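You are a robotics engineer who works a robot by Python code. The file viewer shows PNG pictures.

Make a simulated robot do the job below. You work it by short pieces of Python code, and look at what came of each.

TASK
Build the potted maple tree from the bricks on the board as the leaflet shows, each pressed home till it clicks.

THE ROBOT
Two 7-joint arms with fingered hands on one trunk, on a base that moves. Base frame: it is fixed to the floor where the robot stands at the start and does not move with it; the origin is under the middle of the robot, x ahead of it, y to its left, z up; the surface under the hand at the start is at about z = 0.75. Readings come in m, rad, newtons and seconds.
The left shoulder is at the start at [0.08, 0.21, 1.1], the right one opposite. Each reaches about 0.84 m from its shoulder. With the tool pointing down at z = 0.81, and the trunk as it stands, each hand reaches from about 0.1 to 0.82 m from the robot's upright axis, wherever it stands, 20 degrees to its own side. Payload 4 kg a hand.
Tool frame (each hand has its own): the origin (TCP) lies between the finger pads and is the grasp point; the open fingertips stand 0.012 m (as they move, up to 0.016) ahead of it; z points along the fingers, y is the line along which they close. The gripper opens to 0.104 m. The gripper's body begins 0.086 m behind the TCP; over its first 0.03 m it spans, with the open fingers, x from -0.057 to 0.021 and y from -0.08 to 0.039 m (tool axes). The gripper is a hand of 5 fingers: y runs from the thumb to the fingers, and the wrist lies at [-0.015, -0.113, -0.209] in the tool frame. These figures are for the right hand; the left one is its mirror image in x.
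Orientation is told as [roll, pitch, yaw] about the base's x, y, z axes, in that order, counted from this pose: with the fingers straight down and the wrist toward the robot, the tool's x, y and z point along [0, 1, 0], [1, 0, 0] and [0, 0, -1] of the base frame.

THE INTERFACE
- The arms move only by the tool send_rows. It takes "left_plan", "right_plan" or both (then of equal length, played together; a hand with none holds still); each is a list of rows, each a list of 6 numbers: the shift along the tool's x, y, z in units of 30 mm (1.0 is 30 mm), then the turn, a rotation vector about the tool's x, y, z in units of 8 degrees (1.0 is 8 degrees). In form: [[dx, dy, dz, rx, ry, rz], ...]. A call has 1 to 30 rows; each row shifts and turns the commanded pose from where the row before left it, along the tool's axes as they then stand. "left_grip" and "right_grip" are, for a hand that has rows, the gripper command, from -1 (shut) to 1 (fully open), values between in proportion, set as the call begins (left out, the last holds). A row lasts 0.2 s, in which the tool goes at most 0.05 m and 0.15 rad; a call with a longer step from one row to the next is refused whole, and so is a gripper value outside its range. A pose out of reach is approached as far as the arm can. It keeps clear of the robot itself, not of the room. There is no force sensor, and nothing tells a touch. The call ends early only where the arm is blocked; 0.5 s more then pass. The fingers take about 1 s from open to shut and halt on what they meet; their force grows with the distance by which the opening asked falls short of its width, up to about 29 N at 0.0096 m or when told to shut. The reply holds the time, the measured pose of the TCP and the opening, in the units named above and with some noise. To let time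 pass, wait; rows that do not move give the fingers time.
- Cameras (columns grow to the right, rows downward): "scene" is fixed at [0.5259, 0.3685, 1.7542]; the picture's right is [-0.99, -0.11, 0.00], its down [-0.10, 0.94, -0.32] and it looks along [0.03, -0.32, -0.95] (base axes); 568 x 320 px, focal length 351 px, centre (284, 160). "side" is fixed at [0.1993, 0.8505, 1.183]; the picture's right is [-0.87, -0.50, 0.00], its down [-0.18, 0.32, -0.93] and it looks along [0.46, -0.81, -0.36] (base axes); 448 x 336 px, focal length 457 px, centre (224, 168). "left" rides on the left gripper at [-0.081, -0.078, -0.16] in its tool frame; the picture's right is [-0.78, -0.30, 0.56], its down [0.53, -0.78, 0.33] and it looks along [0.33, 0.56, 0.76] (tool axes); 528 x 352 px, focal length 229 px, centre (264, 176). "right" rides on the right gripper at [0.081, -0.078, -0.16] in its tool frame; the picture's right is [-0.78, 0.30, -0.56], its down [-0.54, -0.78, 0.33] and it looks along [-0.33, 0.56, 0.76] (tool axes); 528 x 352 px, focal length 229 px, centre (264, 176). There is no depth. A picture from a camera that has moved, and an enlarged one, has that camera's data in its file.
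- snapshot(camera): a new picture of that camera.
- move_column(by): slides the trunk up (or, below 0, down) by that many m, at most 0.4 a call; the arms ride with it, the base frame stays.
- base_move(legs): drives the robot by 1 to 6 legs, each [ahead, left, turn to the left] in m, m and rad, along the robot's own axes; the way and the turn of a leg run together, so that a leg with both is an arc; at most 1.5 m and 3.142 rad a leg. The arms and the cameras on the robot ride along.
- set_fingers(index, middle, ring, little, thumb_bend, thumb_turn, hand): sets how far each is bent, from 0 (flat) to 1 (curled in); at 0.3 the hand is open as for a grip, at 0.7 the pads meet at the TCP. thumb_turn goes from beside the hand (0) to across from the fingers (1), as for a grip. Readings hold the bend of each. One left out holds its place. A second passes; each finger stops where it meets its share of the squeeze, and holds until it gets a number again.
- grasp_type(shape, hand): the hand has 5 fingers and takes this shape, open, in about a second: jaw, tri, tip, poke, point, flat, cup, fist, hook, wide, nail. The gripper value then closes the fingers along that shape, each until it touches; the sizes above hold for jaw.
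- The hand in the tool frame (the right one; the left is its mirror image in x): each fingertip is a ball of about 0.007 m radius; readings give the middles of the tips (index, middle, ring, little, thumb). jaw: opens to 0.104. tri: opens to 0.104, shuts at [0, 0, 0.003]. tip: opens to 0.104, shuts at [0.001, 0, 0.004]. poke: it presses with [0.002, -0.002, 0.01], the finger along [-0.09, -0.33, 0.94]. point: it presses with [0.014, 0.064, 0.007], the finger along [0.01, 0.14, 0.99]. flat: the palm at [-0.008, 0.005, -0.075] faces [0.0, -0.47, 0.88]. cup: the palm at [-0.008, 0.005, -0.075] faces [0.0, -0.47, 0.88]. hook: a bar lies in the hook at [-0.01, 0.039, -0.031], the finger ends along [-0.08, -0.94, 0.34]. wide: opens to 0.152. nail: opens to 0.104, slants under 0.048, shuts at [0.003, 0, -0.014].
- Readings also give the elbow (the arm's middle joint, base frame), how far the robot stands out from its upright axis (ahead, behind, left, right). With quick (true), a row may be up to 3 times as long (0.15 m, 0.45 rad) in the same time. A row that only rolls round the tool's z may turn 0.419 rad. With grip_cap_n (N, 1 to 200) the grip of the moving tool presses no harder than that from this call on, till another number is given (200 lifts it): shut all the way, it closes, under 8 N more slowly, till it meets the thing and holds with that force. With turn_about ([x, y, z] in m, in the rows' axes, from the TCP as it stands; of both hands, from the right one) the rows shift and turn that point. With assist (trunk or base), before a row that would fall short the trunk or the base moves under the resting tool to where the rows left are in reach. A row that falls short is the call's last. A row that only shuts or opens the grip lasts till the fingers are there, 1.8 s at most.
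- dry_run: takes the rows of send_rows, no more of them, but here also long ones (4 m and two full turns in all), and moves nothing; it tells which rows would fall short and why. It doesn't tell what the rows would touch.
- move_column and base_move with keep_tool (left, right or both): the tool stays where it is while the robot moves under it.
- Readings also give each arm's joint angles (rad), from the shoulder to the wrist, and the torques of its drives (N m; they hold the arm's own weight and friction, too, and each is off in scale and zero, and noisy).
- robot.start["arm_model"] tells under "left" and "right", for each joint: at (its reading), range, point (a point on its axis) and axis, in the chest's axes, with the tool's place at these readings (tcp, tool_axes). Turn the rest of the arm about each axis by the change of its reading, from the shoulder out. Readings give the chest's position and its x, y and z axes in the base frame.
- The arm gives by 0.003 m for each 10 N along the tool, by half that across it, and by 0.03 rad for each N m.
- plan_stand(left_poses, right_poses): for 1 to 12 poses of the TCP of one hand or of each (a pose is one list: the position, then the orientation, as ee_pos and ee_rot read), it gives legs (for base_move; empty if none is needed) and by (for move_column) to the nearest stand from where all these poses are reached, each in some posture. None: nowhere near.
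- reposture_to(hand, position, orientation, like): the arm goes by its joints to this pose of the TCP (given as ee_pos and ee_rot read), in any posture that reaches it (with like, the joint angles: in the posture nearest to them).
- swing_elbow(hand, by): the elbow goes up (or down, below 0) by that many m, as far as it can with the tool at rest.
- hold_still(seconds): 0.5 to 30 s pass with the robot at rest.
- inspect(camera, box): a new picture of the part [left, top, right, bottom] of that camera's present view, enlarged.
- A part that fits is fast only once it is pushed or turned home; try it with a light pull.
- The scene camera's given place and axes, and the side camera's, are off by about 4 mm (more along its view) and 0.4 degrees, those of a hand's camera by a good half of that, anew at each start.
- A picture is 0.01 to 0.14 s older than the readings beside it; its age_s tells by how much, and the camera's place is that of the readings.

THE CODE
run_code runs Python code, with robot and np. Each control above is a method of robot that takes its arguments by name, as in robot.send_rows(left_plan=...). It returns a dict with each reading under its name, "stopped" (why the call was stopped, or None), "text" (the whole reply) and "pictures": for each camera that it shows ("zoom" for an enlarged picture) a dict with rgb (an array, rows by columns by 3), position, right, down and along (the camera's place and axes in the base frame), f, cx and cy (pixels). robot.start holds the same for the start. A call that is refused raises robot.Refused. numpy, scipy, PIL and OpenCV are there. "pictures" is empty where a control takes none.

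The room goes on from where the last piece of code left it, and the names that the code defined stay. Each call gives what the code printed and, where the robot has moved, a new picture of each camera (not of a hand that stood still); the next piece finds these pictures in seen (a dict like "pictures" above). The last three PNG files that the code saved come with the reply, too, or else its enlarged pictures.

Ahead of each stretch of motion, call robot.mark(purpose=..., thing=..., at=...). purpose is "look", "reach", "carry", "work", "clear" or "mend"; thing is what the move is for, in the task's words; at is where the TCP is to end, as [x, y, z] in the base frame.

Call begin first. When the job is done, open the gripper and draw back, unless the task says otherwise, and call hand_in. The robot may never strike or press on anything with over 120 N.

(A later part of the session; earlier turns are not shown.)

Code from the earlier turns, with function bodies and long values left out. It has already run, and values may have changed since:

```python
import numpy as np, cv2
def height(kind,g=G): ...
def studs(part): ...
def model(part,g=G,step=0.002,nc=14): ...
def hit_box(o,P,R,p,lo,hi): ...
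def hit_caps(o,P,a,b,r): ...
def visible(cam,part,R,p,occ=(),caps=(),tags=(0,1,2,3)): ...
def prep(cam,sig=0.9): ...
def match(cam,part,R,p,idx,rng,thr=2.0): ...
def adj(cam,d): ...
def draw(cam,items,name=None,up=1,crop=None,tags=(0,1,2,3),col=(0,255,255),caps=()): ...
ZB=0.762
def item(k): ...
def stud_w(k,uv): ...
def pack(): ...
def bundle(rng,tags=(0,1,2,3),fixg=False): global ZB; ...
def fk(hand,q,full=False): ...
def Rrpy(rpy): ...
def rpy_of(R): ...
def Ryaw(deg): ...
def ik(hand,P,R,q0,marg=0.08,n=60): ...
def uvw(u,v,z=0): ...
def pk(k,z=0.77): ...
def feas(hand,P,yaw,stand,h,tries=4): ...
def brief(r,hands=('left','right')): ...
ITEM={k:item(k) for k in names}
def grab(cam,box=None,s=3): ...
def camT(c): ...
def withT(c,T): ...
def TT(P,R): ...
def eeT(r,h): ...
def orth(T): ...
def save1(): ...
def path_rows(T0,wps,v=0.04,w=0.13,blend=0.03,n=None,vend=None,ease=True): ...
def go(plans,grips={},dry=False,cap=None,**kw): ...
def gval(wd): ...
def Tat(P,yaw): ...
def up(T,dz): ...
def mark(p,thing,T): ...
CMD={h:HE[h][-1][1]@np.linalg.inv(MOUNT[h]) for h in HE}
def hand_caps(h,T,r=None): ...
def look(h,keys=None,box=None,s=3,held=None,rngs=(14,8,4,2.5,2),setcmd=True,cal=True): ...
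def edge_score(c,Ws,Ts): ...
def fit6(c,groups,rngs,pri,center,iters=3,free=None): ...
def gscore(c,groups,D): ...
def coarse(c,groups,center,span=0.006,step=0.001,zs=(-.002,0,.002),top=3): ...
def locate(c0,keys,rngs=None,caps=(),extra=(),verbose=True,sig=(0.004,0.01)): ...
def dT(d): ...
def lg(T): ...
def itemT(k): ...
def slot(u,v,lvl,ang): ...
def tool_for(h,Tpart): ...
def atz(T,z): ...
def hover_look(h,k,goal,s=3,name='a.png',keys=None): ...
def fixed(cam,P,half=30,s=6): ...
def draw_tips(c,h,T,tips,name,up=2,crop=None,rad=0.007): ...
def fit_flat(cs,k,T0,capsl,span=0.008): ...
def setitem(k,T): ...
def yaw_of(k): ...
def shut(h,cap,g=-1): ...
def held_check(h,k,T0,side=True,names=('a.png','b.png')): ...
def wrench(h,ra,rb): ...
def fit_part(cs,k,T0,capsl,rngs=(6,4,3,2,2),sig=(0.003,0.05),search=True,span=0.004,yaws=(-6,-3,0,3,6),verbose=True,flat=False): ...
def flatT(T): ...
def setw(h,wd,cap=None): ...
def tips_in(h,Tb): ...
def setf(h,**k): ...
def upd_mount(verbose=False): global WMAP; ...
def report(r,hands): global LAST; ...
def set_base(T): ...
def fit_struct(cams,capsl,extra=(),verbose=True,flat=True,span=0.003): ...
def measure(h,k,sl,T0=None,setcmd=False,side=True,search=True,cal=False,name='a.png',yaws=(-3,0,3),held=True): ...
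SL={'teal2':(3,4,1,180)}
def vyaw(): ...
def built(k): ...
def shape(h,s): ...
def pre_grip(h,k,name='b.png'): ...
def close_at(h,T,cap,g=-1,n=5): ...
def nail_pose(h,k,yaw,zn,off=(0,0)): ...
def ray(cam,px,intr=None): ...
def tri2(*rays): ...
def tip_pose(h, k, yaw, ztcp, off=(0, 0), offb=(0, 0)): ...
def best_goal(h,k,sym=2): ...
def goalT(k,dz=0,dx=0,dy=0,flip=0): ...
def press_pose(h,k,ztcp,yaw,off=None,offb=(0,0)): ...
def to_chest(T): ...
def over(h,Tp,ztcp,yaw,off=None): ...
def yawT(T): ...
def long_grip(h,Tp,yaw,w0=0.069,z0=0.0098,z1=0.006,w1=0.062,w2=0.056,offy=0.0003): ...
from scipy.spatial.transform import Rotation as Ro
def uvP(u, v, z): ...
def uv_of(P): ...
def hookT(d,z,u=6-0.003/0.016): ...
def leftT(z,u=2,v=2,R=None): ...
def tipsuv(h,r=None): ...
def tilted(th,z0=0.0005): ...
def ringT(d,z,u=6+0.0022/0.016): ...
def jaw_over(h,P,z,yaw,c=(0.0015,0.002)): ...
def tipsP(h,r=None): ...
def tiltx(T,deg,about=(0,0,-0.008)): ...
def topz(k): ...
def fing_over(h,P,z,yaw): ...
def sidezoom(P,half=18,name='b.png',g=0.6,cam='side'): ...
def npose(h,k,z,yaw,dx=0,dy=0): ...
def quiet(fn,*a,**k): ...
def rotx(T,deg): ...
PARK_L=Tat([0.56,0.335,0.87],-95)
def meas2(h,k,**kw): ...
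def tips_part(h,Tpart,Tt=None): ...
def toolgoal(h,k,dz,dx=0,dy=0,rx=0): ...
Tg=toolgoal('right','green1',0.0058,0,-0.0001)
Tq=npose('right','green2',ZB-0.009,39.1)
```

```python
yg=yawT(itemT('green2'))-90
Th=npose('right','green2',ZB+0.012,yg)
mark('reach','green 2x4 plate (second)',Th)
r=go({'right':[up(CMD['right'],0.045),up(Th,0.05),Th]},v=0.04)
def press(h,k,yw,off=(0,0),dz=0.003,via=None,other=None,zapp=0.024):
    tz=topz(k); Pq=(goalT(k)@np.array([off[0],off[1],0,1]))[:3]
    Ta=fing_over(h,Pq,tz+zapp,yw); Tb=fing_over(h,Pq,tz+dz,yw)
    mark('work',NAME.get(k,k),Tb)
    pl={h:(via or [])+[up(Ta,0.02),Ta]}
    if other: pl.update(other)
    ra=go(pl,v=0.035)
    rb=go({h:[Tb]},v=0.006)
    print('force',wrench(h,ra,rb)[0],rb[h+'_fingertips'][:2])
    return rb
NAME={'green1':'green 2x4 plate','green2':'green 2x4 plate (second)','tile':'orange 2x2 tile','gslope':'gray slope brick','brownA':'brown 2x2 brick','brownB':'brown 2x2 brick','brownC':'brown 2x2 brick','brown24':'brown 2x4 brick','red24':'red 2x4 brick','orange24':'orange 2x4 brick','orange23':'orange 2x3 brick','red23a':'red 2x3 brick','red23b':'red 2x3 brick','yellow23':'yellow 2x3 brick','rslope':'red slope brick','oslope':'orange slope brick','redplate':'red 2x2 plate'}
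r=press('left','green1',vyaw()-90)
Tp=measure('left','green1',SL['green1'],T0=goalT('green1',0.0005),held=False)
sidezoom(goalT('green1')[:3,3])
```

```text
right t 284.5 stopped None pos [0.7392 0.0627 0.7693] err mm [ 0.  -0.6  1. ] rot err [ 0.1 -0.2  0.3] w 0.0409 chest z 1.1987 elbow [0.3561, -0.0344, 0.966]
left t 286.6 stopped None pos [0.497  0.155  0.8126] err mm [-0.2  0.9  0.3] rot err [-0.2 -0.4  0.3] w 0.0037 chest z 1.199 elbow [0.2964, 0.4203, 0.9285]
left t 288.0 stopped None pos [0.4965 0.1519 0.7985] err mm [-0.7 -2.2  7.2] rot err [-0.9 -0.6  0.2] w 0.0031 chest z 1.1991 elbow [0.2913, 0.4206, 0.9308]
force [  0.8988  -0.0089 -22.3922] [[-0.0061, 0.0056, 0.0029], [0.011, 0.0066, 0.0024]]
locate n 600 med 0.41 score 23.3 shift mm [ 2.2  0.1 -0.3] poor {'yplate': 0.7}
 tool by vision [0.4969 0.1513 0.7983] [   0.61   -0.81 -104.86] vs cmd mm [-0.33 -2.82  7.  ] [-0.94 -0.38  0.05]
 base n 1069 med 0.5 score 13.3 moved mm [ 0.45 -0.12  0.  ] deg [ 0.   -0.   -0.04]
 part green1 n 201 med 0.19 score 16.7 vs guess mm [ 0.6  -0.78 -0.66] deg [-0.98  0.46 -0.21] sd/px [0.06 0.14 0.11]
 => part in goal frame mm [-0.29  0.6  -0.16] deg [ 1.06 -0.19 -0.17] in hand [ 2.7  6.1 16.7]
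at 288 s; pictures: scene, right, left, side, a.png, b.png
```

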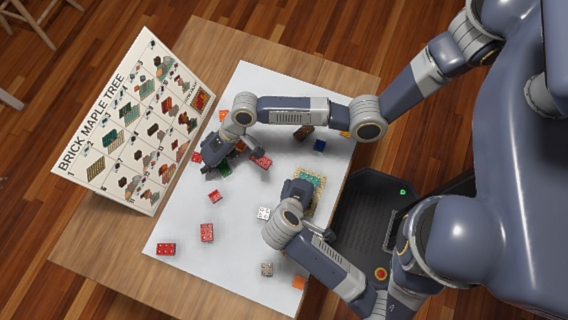

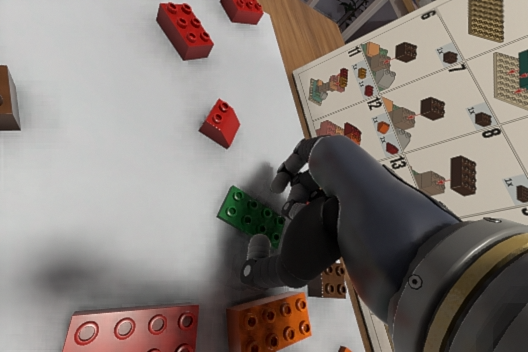

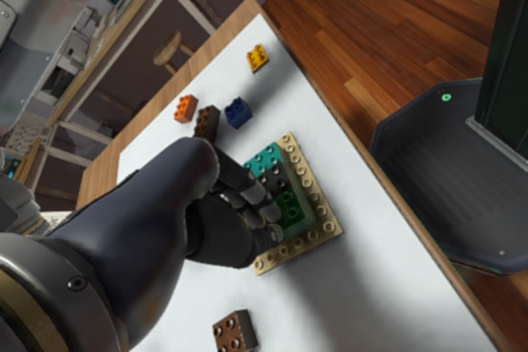

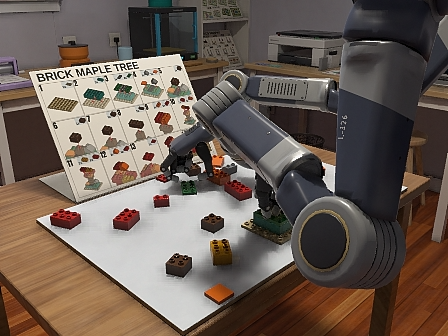

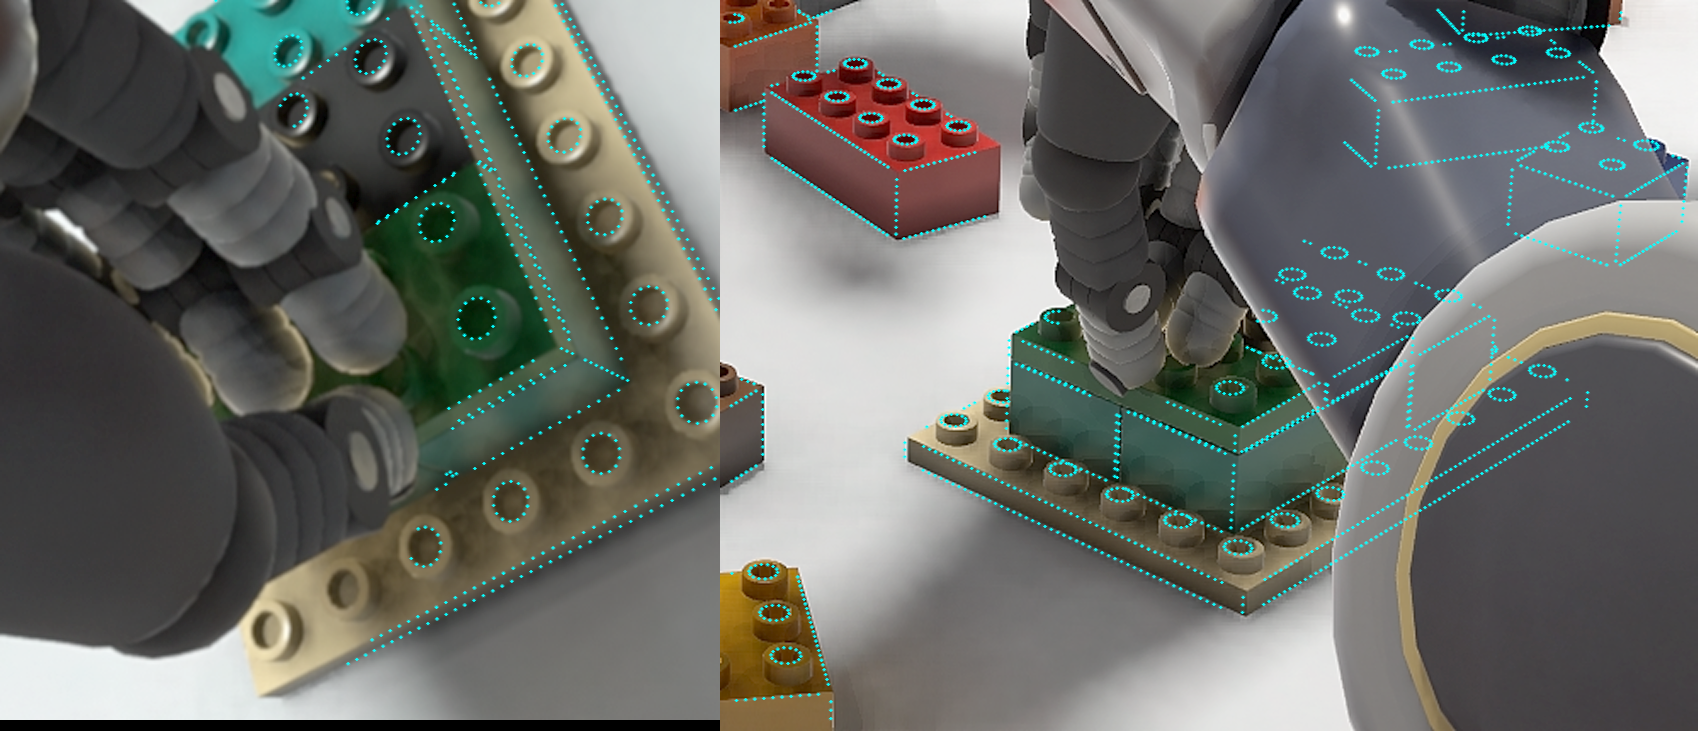

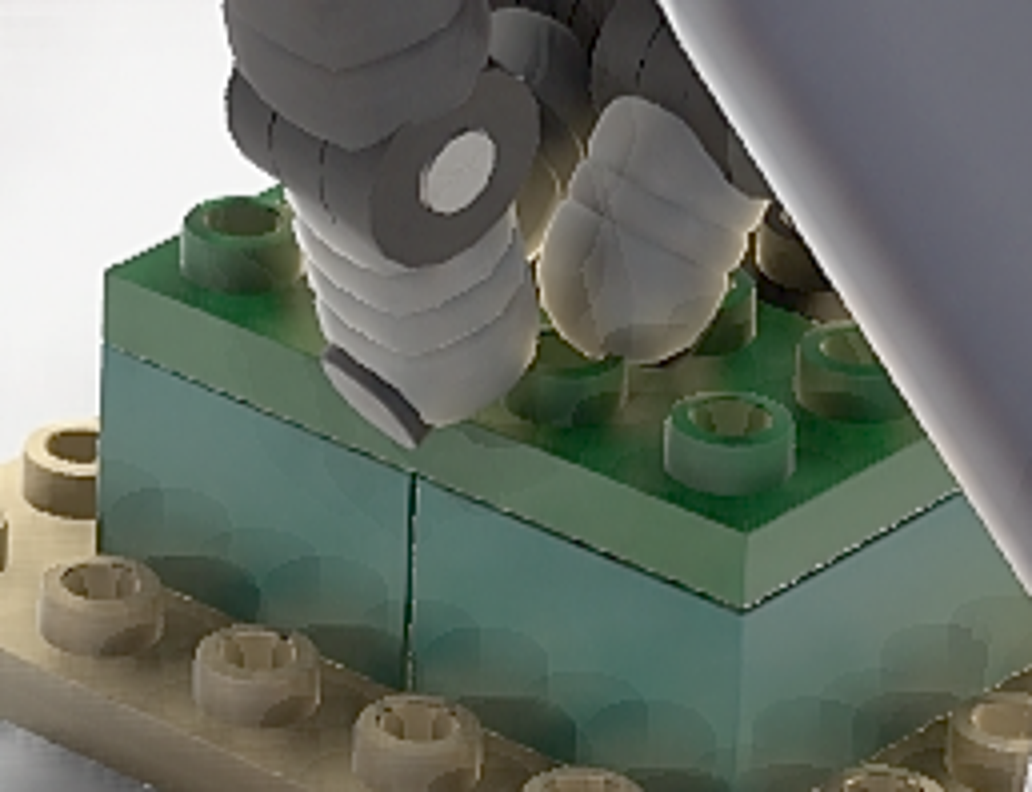

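```python
built('green1')
_,s=quiet(pre_grip,'right','green2'); print(s)
yg=yawT(itemT('green2'))-90
Tr=npose('right','green2',ZB-0.0092,yg,dy=-0.0003)
mark('reach',NAME['green2'],Tr)
Ta=CMD['left'].copy(); Ta[2,3]=0.835
r=go({'left':[Ta,PARK_L],'right':[npose('right','green2',ZB+0.004,yg),Tr]},grips={'right':gval(0.037)},n=8)
print(r['right_fingertips'],r['right_gripper_width'])
cmd_keep=CMD['right'].copy()
_,s=quiet(pre_grip,'right','green2'); print(s)
print(np.round((CMD['right'][:3,3]-cmd_keep[:3,3])*1000,1))
```

```text
locate n 951 med 0.29 score 22.0 shift mm [ 1.6 -3.8 -0.3] poor {'red24': 0.95}
 tool by vision [0.7387 0.0635 0.7699] [-0.01 -0.29 39.3 ] vs cmd mm [-0.56  0.13  1.64] [ 0.18 -0.23  0.22]
 part green2 n 407 med 0.38 score 21.1 vs guess mm [-0.12 -0.02  0.  ] deg [ 0.    0.   -0.16] sd/px [0.03 0.03 0.  ]
 part in hand mm [ 1.6 -0.2 13.6]
 tips in part frame mm [[0.3, -27.1, 27.4], [-10.5, 3.9, 60.4], [-0.5, 28.2, 28.5]]

left t 290.6 stopped None pos [0.5602 0.3368 0.8702] err mm [0.2 1.8 0.2] rot err [-0.5 -0.  -0.1] w 0.0033 chest z 1.1986 elbow [0.3019, 0.4804, 0.9753]
right t 290.6 stopped None pos [0.7428 0.0632 0.7471] err mm [4.  0.1 0. ] rot err [-0.1 -0.2 -0.1] w 0.0374 chest z 1.1986 elbow [0.3535, -0.037, 0.9667]
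[[0.0016, 0.0261, -0.0139], [-0.0089, -0.0039, -0.0468], [-0.0253, -0.0072, -0.055], [-0.0364, -0.0077, -0.0615], [0.0, -0.0261, -0.0151]] 0.0374
locate n 641 med 0.22 score 21.4 shift mm [ 0.4 -2.4  0.8] poor {'red24': 1.05}
 tool by vision [0.7412 0.0632 0.7483] [-0.3  -0.28 38.79] vs cmd mm [2.32 0.12 1.24] [-0.05 -0.41 -0.14]
 part green2 n 242 med 0.28 score 12.7 vs guess mm [0.11 0.04 0.  ] deg [-0.   -0.    0.04] sd/px [0.05 0.04 0.  ]
 part in hand mm [ 3.3 -1.8 -8. ]
 tips in part frame mm [[-1.7, -27.9, 6.1], [-12.0, 2.3, 38.9], [-3.2, 24.3, 7.0]]

[2.3 0.1 1.2]
at 291 s; pictures: scene, right, left, side, 3169_zoom.png, 3170_zoom.png, 3173_zoom.png
```

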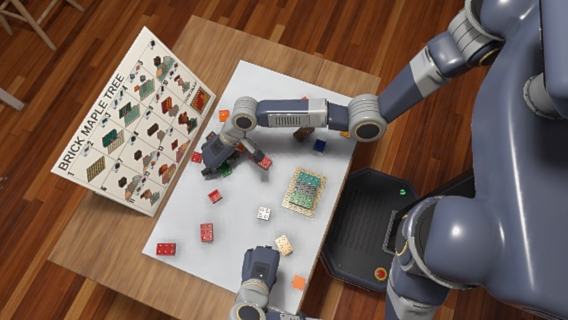

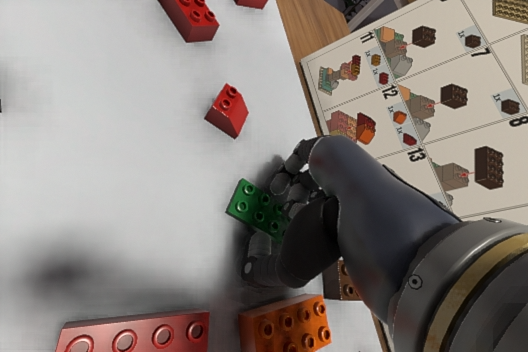

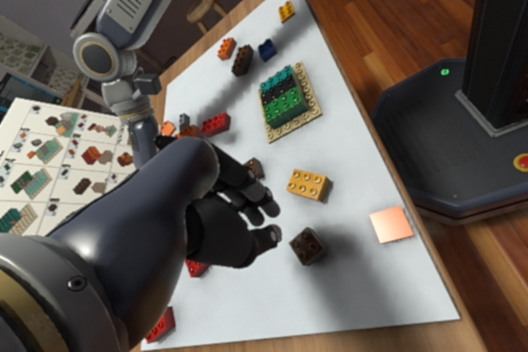

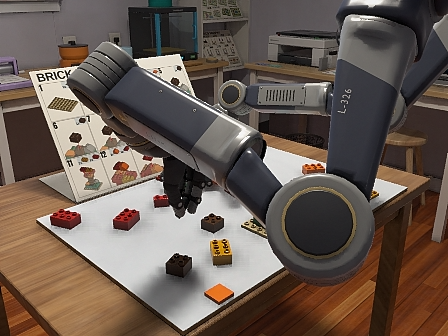

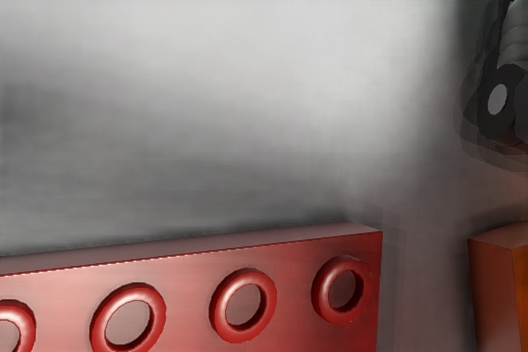

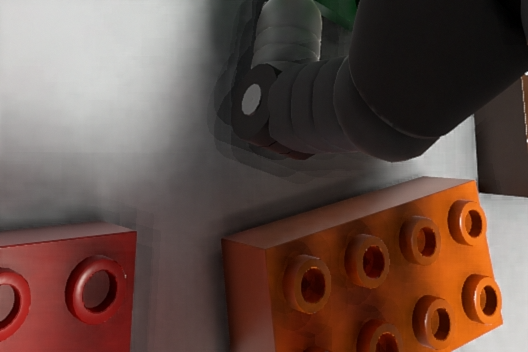

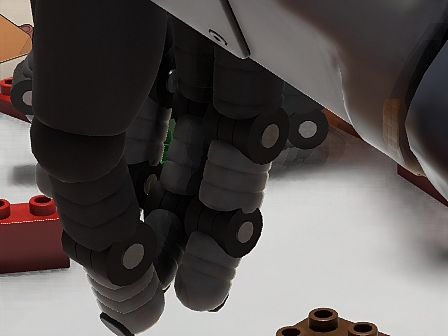

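```python
Tr=CMD['right'].copy(); Tr[:3,3]+=Tr[:3,0]*0.0012-Tr[:3,1]*0.0007; Tr[2,3]-=0.0008
r=go({'right':[Tr]},n=1)
r=setw('right',0.0260,8)
Tn=up(CMD['right'],0.013)
mark('carry',NAME['green2'],Tn)
r=go({'right':[Tn]},v=0.006)
print(r['right_fingertips'],r['right_gripper_width'])
def held_multi(h,k,Tbase,tls=(0,-14,-7,7),dzs=(0.009,),side=False):
    best=None
    for dz in dzs:
      for tl in tls:
        T_,s=quiet(held_check,h,k,rotx(up(Tbase,dz),tl),side=side)
        ln=[x for x in s.split('\n') if x.startswith(' part')][0]
        sc=float(ln.split('score')[1].split()[0]); med=float(ln.split('med')[1].split()[0])
        print(dz,tl,med,sc,[x for x in s.split('\n') if 'in hand' in x][0])
        if best is None or med<best[0]: best=(med,T_)
    T_,s=quiet(held_check,h,k,best[1],side=side); print(s)
    return T_
T_=held_multi('right','green2',itemT('green2'))
```

```text
right t 290.9 stopped None pos [0.7428 0.0632 0.747 ] err mm [ 3.  -0.5 -0.5] rot err [0.  0.1 0.1] w 0.0373 chest z 1.1986 elbow [0.3535, -0.037, 0.9667]
right t 291.6 stopped None pos [0.7395 0.0634 0.748 ] err mm [-0.3 -0.3  0.5] rot err [-0.1  0.2  0.1] w 0.0325 chest z 1.1986 elbow [0.3577, -0.0351, 0.9657]
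[[0.0026, 0.0215, -0.0155], [-0.0089, -0.0039, -0.0468], [0.0023, -0.0226, -0.0163]] [0.71, 0.93, 0.95, 0.96, 0.5, 1.0] [-0.93, 13.03, -0.35, 2.5, 0.09, -0.16, -0.1]
right t 292.9 stopped None pos [0.7389 0.0646 0.7574] err mm [-0.9  0.9 -3.1] rot err [-0.1  0.3  0.2] w 0.0221 chest z 1.1982 elbow [0.356, -0.0307, 0.9704]
[[0.0024, 0.0191, -0.0145], [-0.0084, -0.0039, -0.0522], [-0.0254, -0.0055, -0.0599], [-0.0362, -0.0062, -0.0658], [0.0023, -0.0195, -0.015]] 0.0221
0.009 0 0.19 20.7  in hand mm [  1.15  -0.43 -12.63]  part z-ZB 13.82 tilt [ 2.55 -2.1 ]
0.009 -14 0.2 14.6  in hand mm [  1.03  -0.2  -12.45]  part z-ZB 13.63 tilt [ 2.   -2.32]
0.009 -7 0.19 20.7  in hand mm [  1.18  -0.48 -12.71]  part z-ZB 13.89 tilt [ 2.57 -2.09]
0.009 7 0.19 21.0  in hand mm [  1.19  -0.5  -12.71]  part z-ZB 13.89 tilt [ 2.64 -2.07]
locate n 770 med 0.26 score 21.4 shift mm [ 1.7 -2.3 -0.6] poor {'red24': 1.02}
 tool by vision [0.7394 0.0642 0.7574] [-0.17  0.14 38.94] vs cmd mm [-0.51  0.51 -3.05] [-0.16  0.41  0.16]
 part green2 n 110 med 0.19 score 20.7 vs guess mm [-0.07 -0.03  0.12] deg [-0.04 -0.   -0.02] sd/px [0.34 0.08 0.48]
 in hand mm [  1.19  -0.5  -12.76]  part z-ZB 13.94 tilt [ 2.54 -2.06]
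at 293 s; pictures: scene, right, side, a.png, b.png
```

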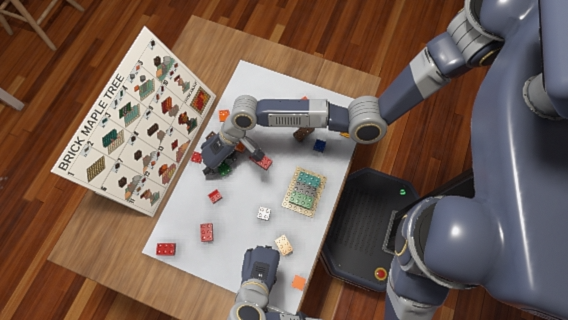

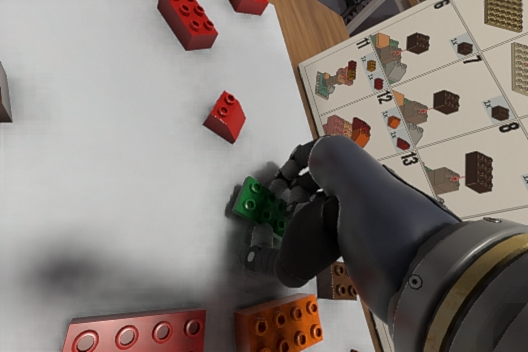

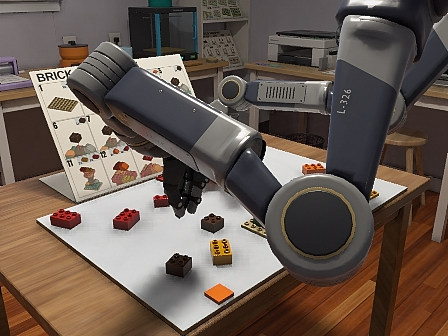

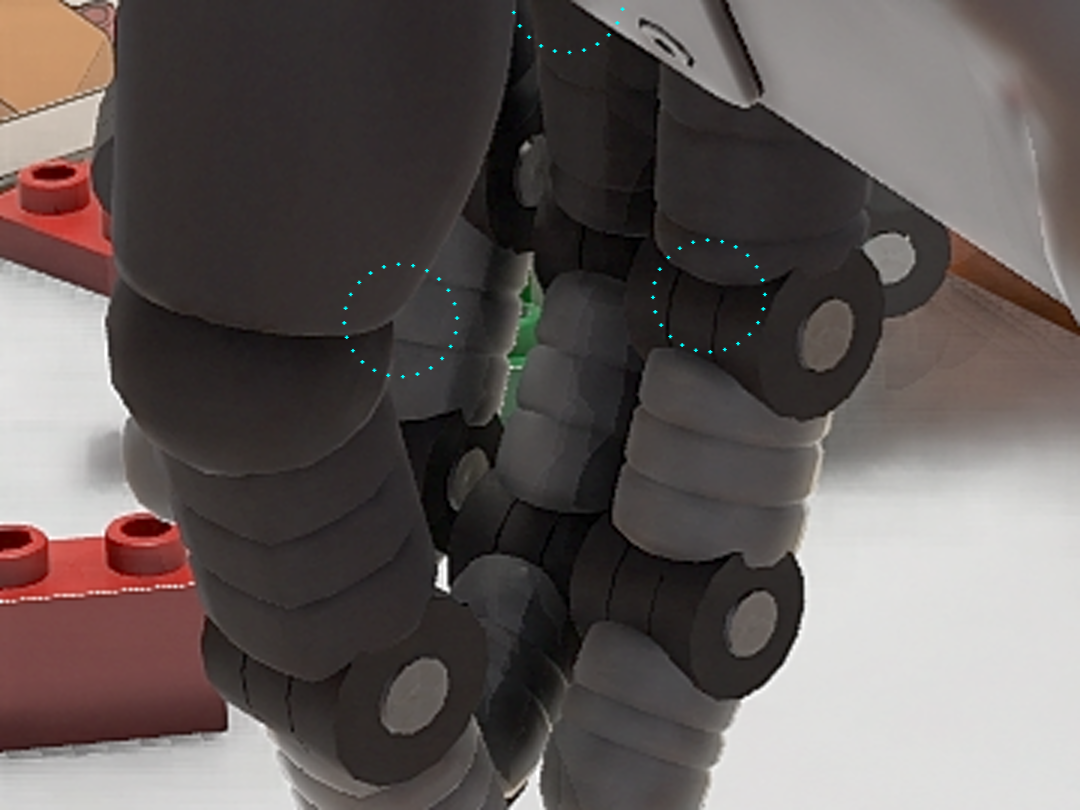

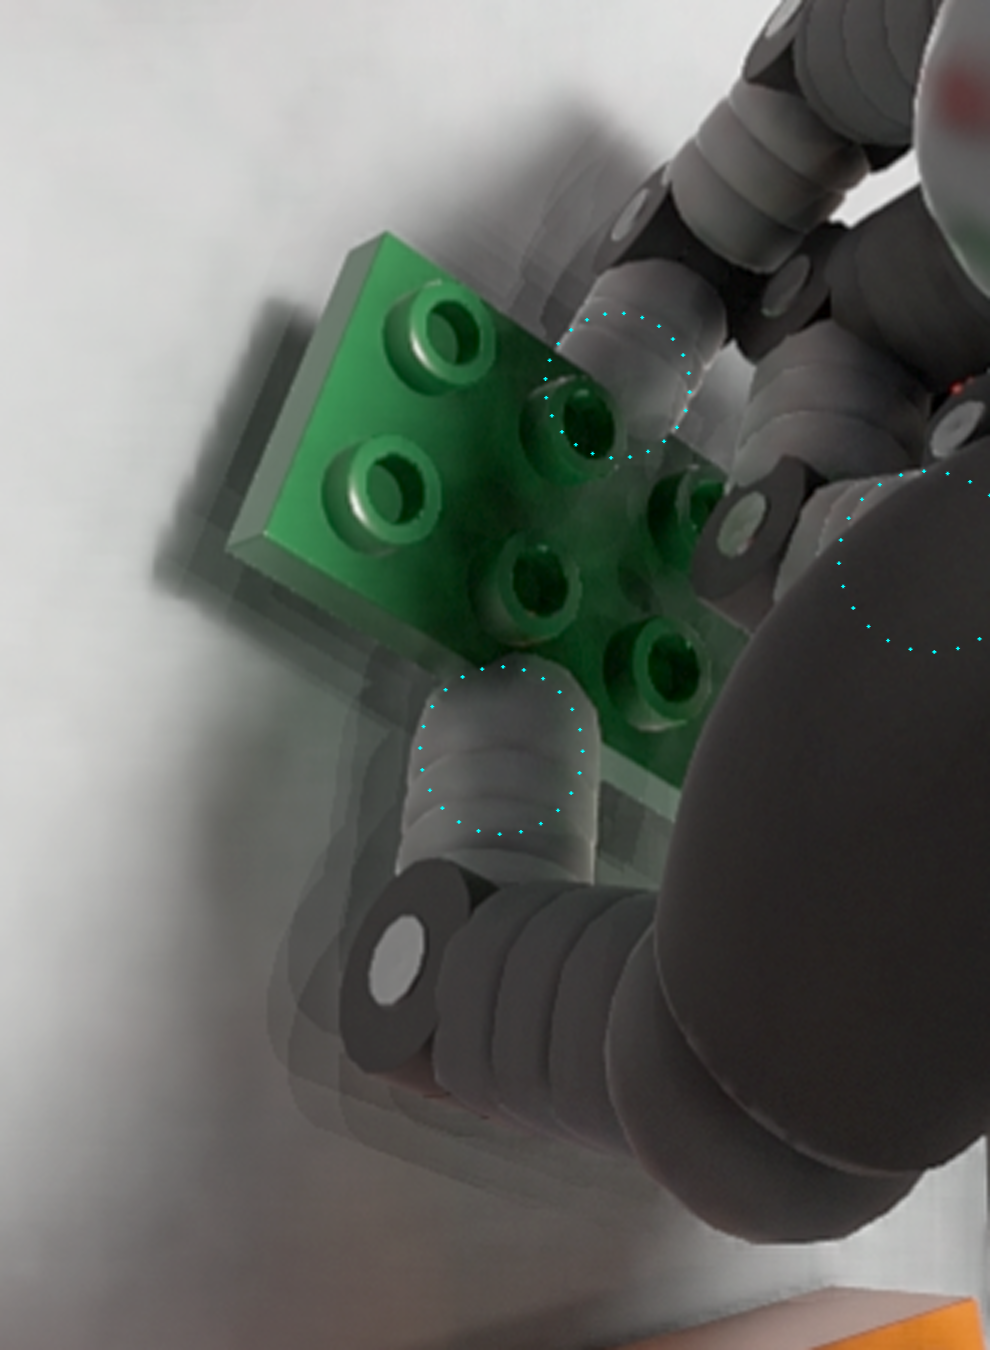

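```python
quiet(look,'right',held='green2',keys=[k for k in ITEM if k!='green2'])
del ITEM['green2']
Tg=toolgoal('right','green2',0.022,0,0.0009,rx=-13)
print(Tg[:3,3],np.degrees(rpy_of(Tg[:3,:3])))
planR=[up(CMD['right'],0.055),up(Tg,0.02),Tg]
mark('carry',NAME['green2'],Tg)
r=go({'right':planR},v=0.028,w=0.1)
print(r['right_fingertips'],r['right_gripper_width'])
Tp=meas2('right','green2',setcmd=True)
print(np.round(tips_part('right',Tp),1)[[0,4]])
```

```text
[0.484  0.0853 0.7917] [ -3.2197 -13.5442  74.4054]
right t 296.2 stopped None pos [0.4824 0.084  0.7921] err mm [-1.5 -1.3  0.4] rot err [-0.2 -0.1 -0.1] w 0.0251 chest z 1.1983 elbow [0.1566, -0.1365, 0.8998]
[[0.0015, 0.0202, -0.0128], [-0.0093, -0.0037, -0.0482], [-0.0254, -0.0066, -0.056], [-0.0357, -0.0073, -0.0633], [0.002, -0.0202, -0.0151]] 0.0251
  other: locate n 2520 med 0.46 score 17.9 shift mm [ 1.3 -0.3 -1.1] poor {'orange23': 1.46, 'brown24': 1.38, 'teal3': 0.75, 'black': 1.02}
locate n 489 med 0.22 score 22.9 shift mm [ 2.1 -4.1  0.3] poor {}
 tool by vision [0.4823 0.0846 0.792 ] [ -3.18 -13.4   74.17] vs cmd mm [-1.7  -0.65  0.33] [-0.12  0.08 -0.22]
 base n 1970 med 0.44 score 17.7 moved mm [-0.33  0.    0.  ] deg [ 0.   -0.   -0.02]
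 part green2 n 205 med 0.53 score 13.1 vs guess mm [ 2.48  1.18 -0.14] deg [3.88 1.11 1.92] sd/px [0.08 0.11 0.08]
 => part in goal frame mm [-0.94  0.06 22.2 ] deg [-16.32  -2.31   1.47] in hand [ -0.8   1.2 -12.1]
[[  1.7 -19.   -0.5]
 [  3.9  21.1   3.8]]
at 296 s; pictures: scene, right, side, a.png
```

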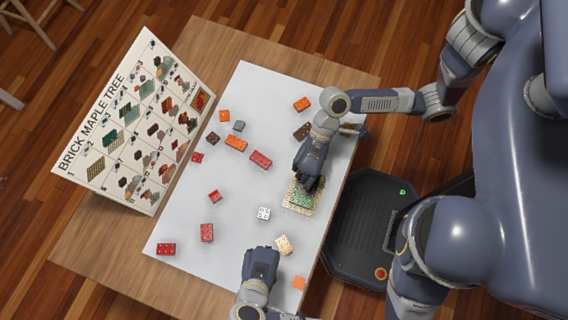

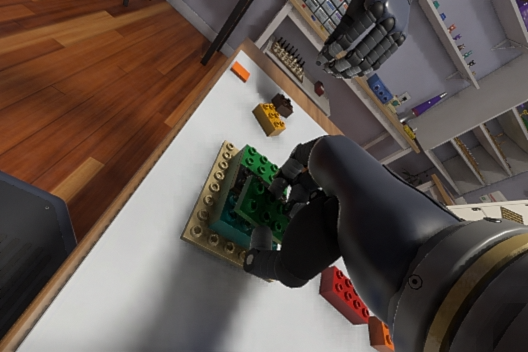

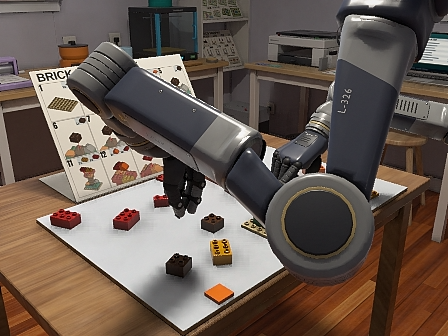

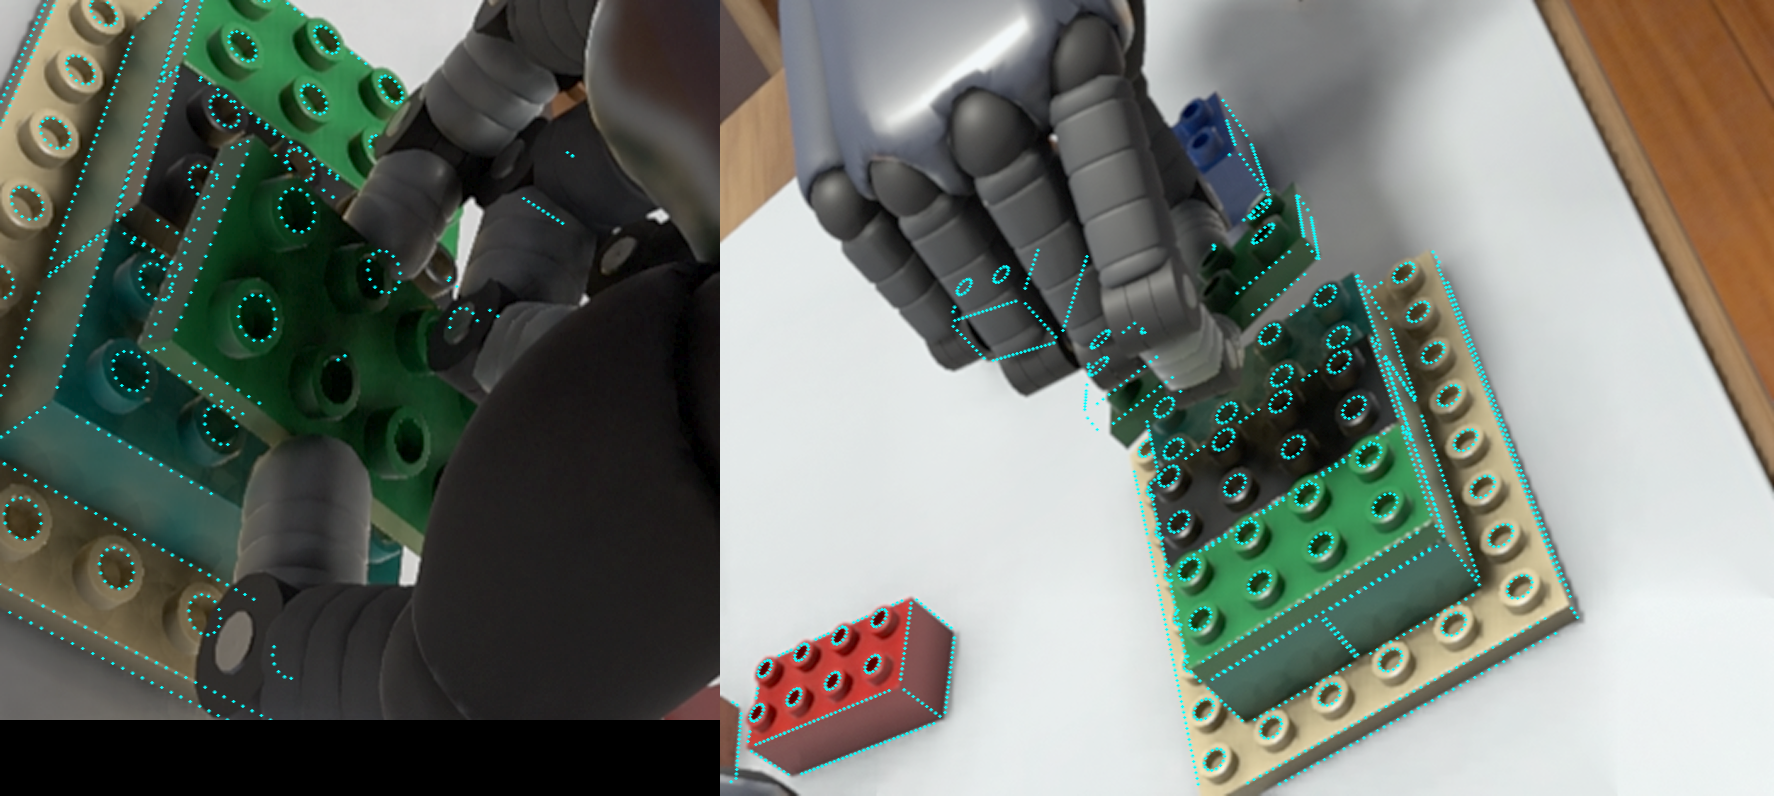

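```python
def rotq(T,rx=0,ry=0,rz=0,d=(0,0,0)):
    Q=np.eye(4); Q[:3,:3]=Ro.from_euler('xyz',[rx,ry,rz],degrees=True).as_matrix(); Q[:3,3]=d; return T@Q
Tp0=Tp.copy()
for ry in (-8,-4,0,4):
  for dz in (0,-0.003):
    T_,s=quiet(meas2,'right','green2',T0=rotq(Tp0,0,ry,0,(0,0,dz)),held=False)
    print(ry,dz,[x for x in s.split('\n') if 'part' in x])
```

```text
-8 0 [' part green2 n 228 med 0.39 score 18.2 vs guess mm [-2.36 -0.25 -3.1 ] deg [-2.13  1.44 -1.71] sd/px [0.06 0.1  0.07]', ' => part in goal frame mm [ 1.21  0.9  19.1 ] deg [-13.95 -10.89   0.56] in hand [ 1.5 -0.3 -9.4]']
-8 -0.003 [' part green2 n 236 med 0.36 score 18.5 vs guess mm [-2.43 -0.98 -0.27] deg [-1.94  1.47 -1.57] sd/px [0.07 0.1  0.07]', ' => part in goal frame mm [ 1.22  0.79 19.05] deg [-14.11 -10.98   0.69] in hand [ 1.5 -0.2 -9.3]']
-4 0 [' part green2 n 228 med 0.36 score 17.8 vs guess mm [-2.37 -0.22 -3.09] deg [-1.12  5.17 -0.62] sd/px [0.06 0.1  0.07]', ' => part in goal frame mm [ 1.21  0.87 19.11] deg [-13.97 -10.89   0.59] in hand [ 1.5 -0.3 -9.4]']
-4 -0.003 [' part green2 n 236 med 0.36 score 18.5 vs guess mm [-2.45 -0.99 -0.26] deg [-0.96  5.22 -0.51] sd/px [0.07 0.11 0.07]', ' => part in goal frame mm [ 1.23  0.79 19.06] deg [-14.11 -10.99   0.69] in hand [ 1.5 -0.2 -9.3]']
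0 0 [' part green2 n 208 med 0.43 score 13.5 vs guess mm [-0.55 -0.63 -0.4 ] deg [-0.89  1.63 -0.67] sd/px [0.07 0.11 0.09]', ' => part in goal frame mm [-0.65  0.8  21.8 ] deg [-15.06  -3.56   0.56] in hand [ -0.5   0.4 -11.9]']
0 -0.003 [' part green2 n 202 med 0.44 score 13.8 vs guess mm [-0.67 -1.56  2.49] deg [-0.97  1.65 -0.81] sd/px [0.08 0.12 0.09]', ' => part in goal frame mm [-0.63  0.89 21.81] deg [-14.99  -3.54   0.41] in hand [ -0.5   0.3 -11.9]']
4 0 [' part green2 n 208 med 0.51 score 13.0 vs guess mm [-0.02  0.01  0.02] deg [1.26 3.59 1.05] sd/px [0.07 0.11 0.08]', ' => part in goal frame mm [-0.99  0.04 22.21] deg [-16.68  -2.25   1.38] in hand [ -0.8   1.2 -12.1]']
4 -0.003 [' part green2 n 205 med 0.5 score 13.2 vs guess mm [-0.26 -0.99  2.84] deg [0.8 4.  0.9] sd/px [0.08 0.12 0.09]', ' => part in goal frame mm [-0.89  0.23 22.16] deg [-16.13  -2.51   1.18] in hand [ -0.7   1.  -12.1]']
at 296 s; pictures: a.png
```

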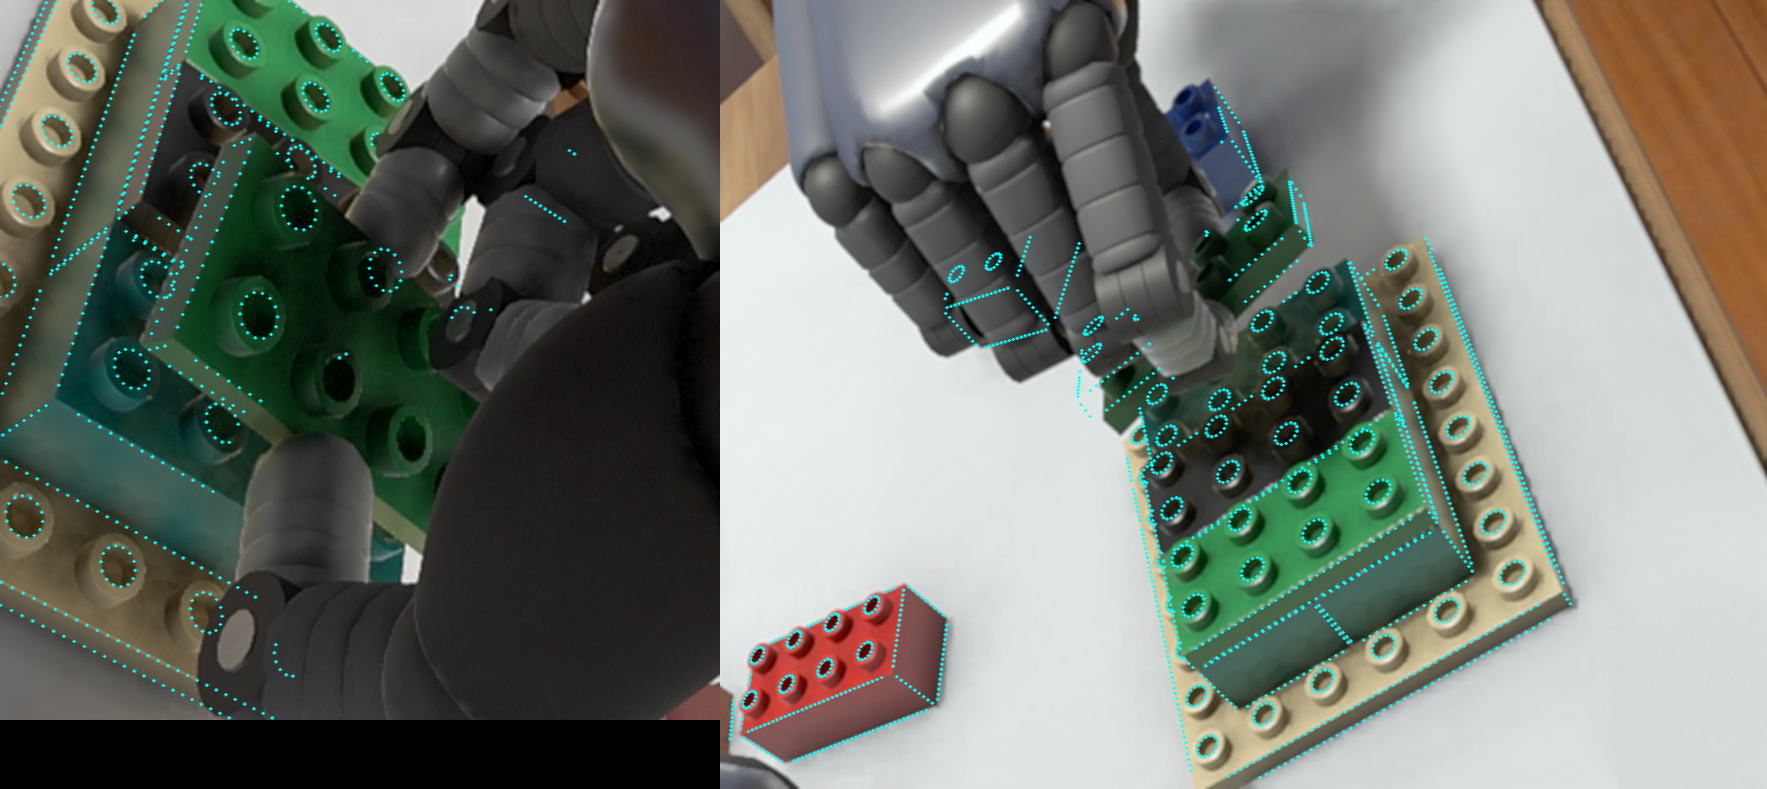

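```python
Tp=meas2('right','green2',T0=rotq(Tp0,0,-8,0,(0,0,-0.003)),held=True)
print(np.round(tips_part('right',Tp),1)[[0,4]])
Tg=toolgoal('right','green2',0.0125,0,0.0006,rx=-10)
print(Tg[:3,3],np.degrees(rpy_of(Tg[:3,:3])))
r=go({'right':[Tg]},v=0.004,w=0.05)
print(r['right_fingertips'],r['right_gripper_width'])
Tp=meas2('right','green2',setcmd=True)
print(np.round(tips_part('right',Tp),1)[[0,4]])
```

```text
other: locate n 2514 med 0.43 score 17.9 shift mm [ 1.4 -0.3 -0.8] poor {'orange23': 1.39, 'brown24': 1.45, 'blue': 0.7, 'teal3': 0.73, 'black': 1.06}
locate n 487 med 0.23 score 22.9 shift mm [ 2.1 -4.1  0.3] poor {}
 tool by vision [0.4822 0.0846 0.792 ] [ -3.18 -13.4   74.17] vs cmd mm [-0.01  0.    0.  ] [-0. -0. -0.]
 base n 2008 med 0.41 score 17.8 moved mm [0. 0. 0.] deg [ 0.  0. -0.]
 part green2 n 235 med 0.36 score 18.5 vs guess mm [-2.44 -0.98 -0.25] deg [-1.96  1.47 -1.55] sd/px [0.07 0.1  0.07]
 => part in goal frame mm [ 1.22  0.78 19.07] deg [-14.09 -10.98   0.71] in hand [ 1.5 -0.2 -9.4]
[[  0.7 -20.5   3.1]
 [  2.   19.9   5.7]]
[0.4849 0.0833 0.7858] [-14.2878  -9.3883  74.7039]
right t 297.9 stopped None pos [0.4859 0.0822 0.7869] err mm [ 1.  -1.1  1.1] rot err [-0.  -0.   0.1] w 0.0251 chest z 1.1997 elbow [0.135, -0.1531, 0.9036]
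[[0.0015, 0.0202, -0.0128], [-0.0093, -0.0037, -0.0482], [-0.0254, -0.0066, -0.056], [-0.0357, -0.0073, -0.0633], [0.002, -0.0202, -0.0151]] 0.0251
  other: locate n 2478 med 0.42 score 17.5 shift mm [ 1.4 -0.3 -1. ] poor {'orange23': 1.13, 'brown24': 1.25, 'black': 1.07}
locate n 600 med 0.24 score 22.7 shift mm [ 0.1 -4.1  0.6] poor {}
 tool by vision [0.4858 0.0831 0.7864] [-14.17  -9.38  74.66] vs cmd mm [ 0.81 -0.28  0.56] [ 0.03  0.12 -0.03]
 base n 1966 med 0.43 score 17.0 moved mm [ 0. -0.  0.] deg [ 0.    0.   -0.02]
 part green2 n 233 med 0.41 score 19.4 vs guess mm [-0.12 -0.07  0.01] deg [-0.23  0.2  -0.2 ] sd/px [0.06 0.09 0.06]
 => part in goal frame mm [-0.78  0.75 13.09] deg [-9.72 -0.24 -0.24] in hand [ 1.6 -0.3 -9.4]
[[  0.7 -20.6   3.2]
 [  1.8  19.8   5.5]]
at 298 s; pictures: scene, right, side, a.png
```

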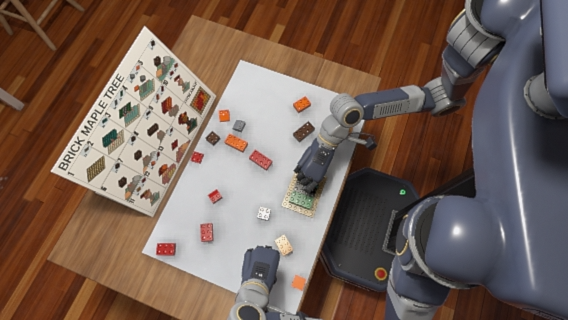

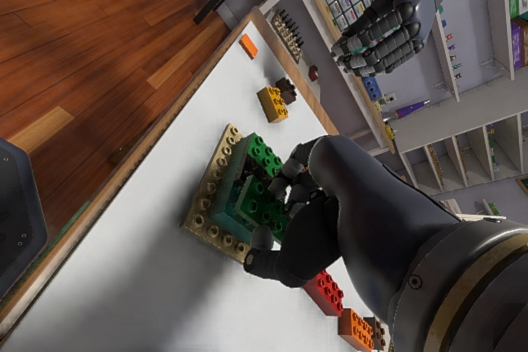

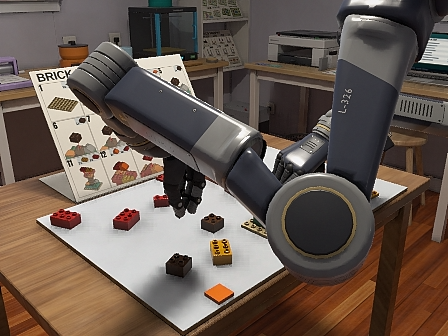

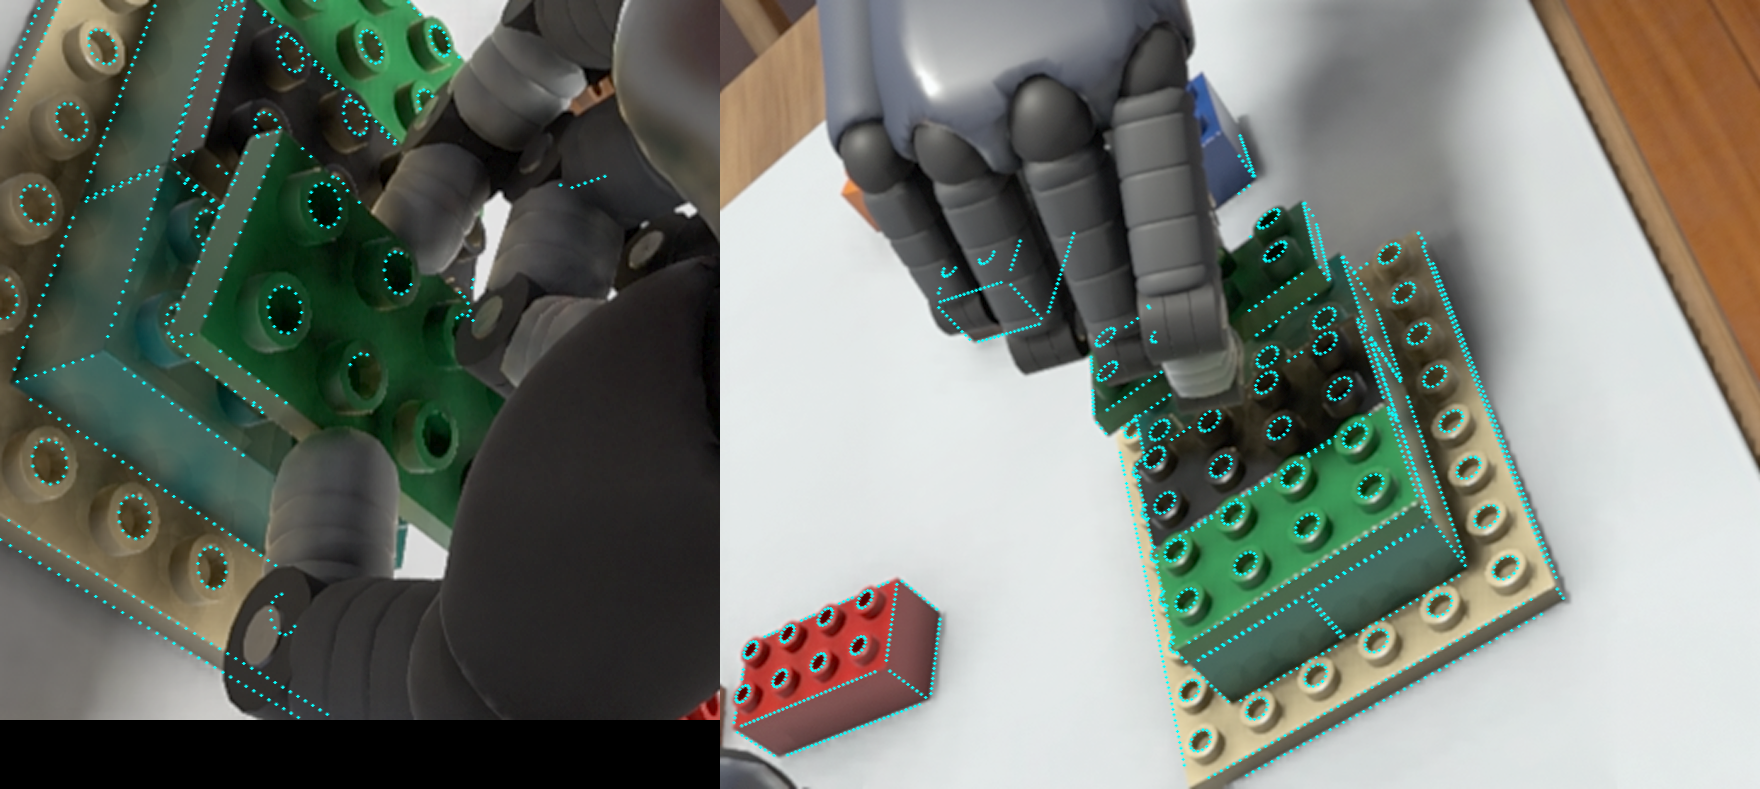

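```python
Tg=toolgoal('right','green2',0.0082,0,0.0007,rx=-13)
r=go({'right':[Tg]},v=0.002,w=0.03)
print(r['right_fingertips'],r['right_gripper_width'])
Tp=meas2('right','green2',setcmd=False)
print(np.round(tips_part('right',Tp),1)[[0,4]])
```

```text
right t 298.9 stopped None pos [0.4854 0.084  0.7808] err mm [ 0.3  0.2 -0.8] rot err [-0.1 -0.   0.3] w 0.0251 chest z 1.1998 elbow [0.131, -0.1651, 0.9053]
[[0.0015, 0.0202, -0.0128], [-0.0093, -0.0037, -0.0482], [-0.0254, -0.0066, -0.056], [-0.0357, -0.0073, -0.0633], [0.002, -0.0202, -0.0151]] 0.0251
  other: locate n 2474 med 0.42 score 17.8 shift mm [ 1.4 -0.3 -1. ] poor {'orange23': 1.0, 'brown24': 1.14, 'blue': 0.77, 'black': 1.1}
locate n 558 med 0.25 score 22.2 shift mm [ 0.8 -3.7 -0.5] poor {}
 tool by vision [0.4851 0.0845 0.782 ] [-14.38 -12.59  75.08] vs cmd mm [-0.03  0.75  0.39] [-0.06  0.06  0.17]
 base n 1898 med 0.42 score 16.8 moved mm [-0. -0.  0.] deg [0.   0.   0.01]
 part green2 n 231 med 0.37 score 17.5 vs guess mm [-0.12 -0.29 -0.02] deg [-0.47  0.31 -0.34] sd/px [0.07 0.1  0.07]
 => part in goal frame mm [0.24 0.29 8.57] deg [-12.4  -0.2  -0.2] in hand [ 1.6 -0.6 -9.5]
[[  0.5 -20.    3.1]
 [  1.5  20.4   5. ]]
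at 299 s; pictures: scene, right, side, a.png
```

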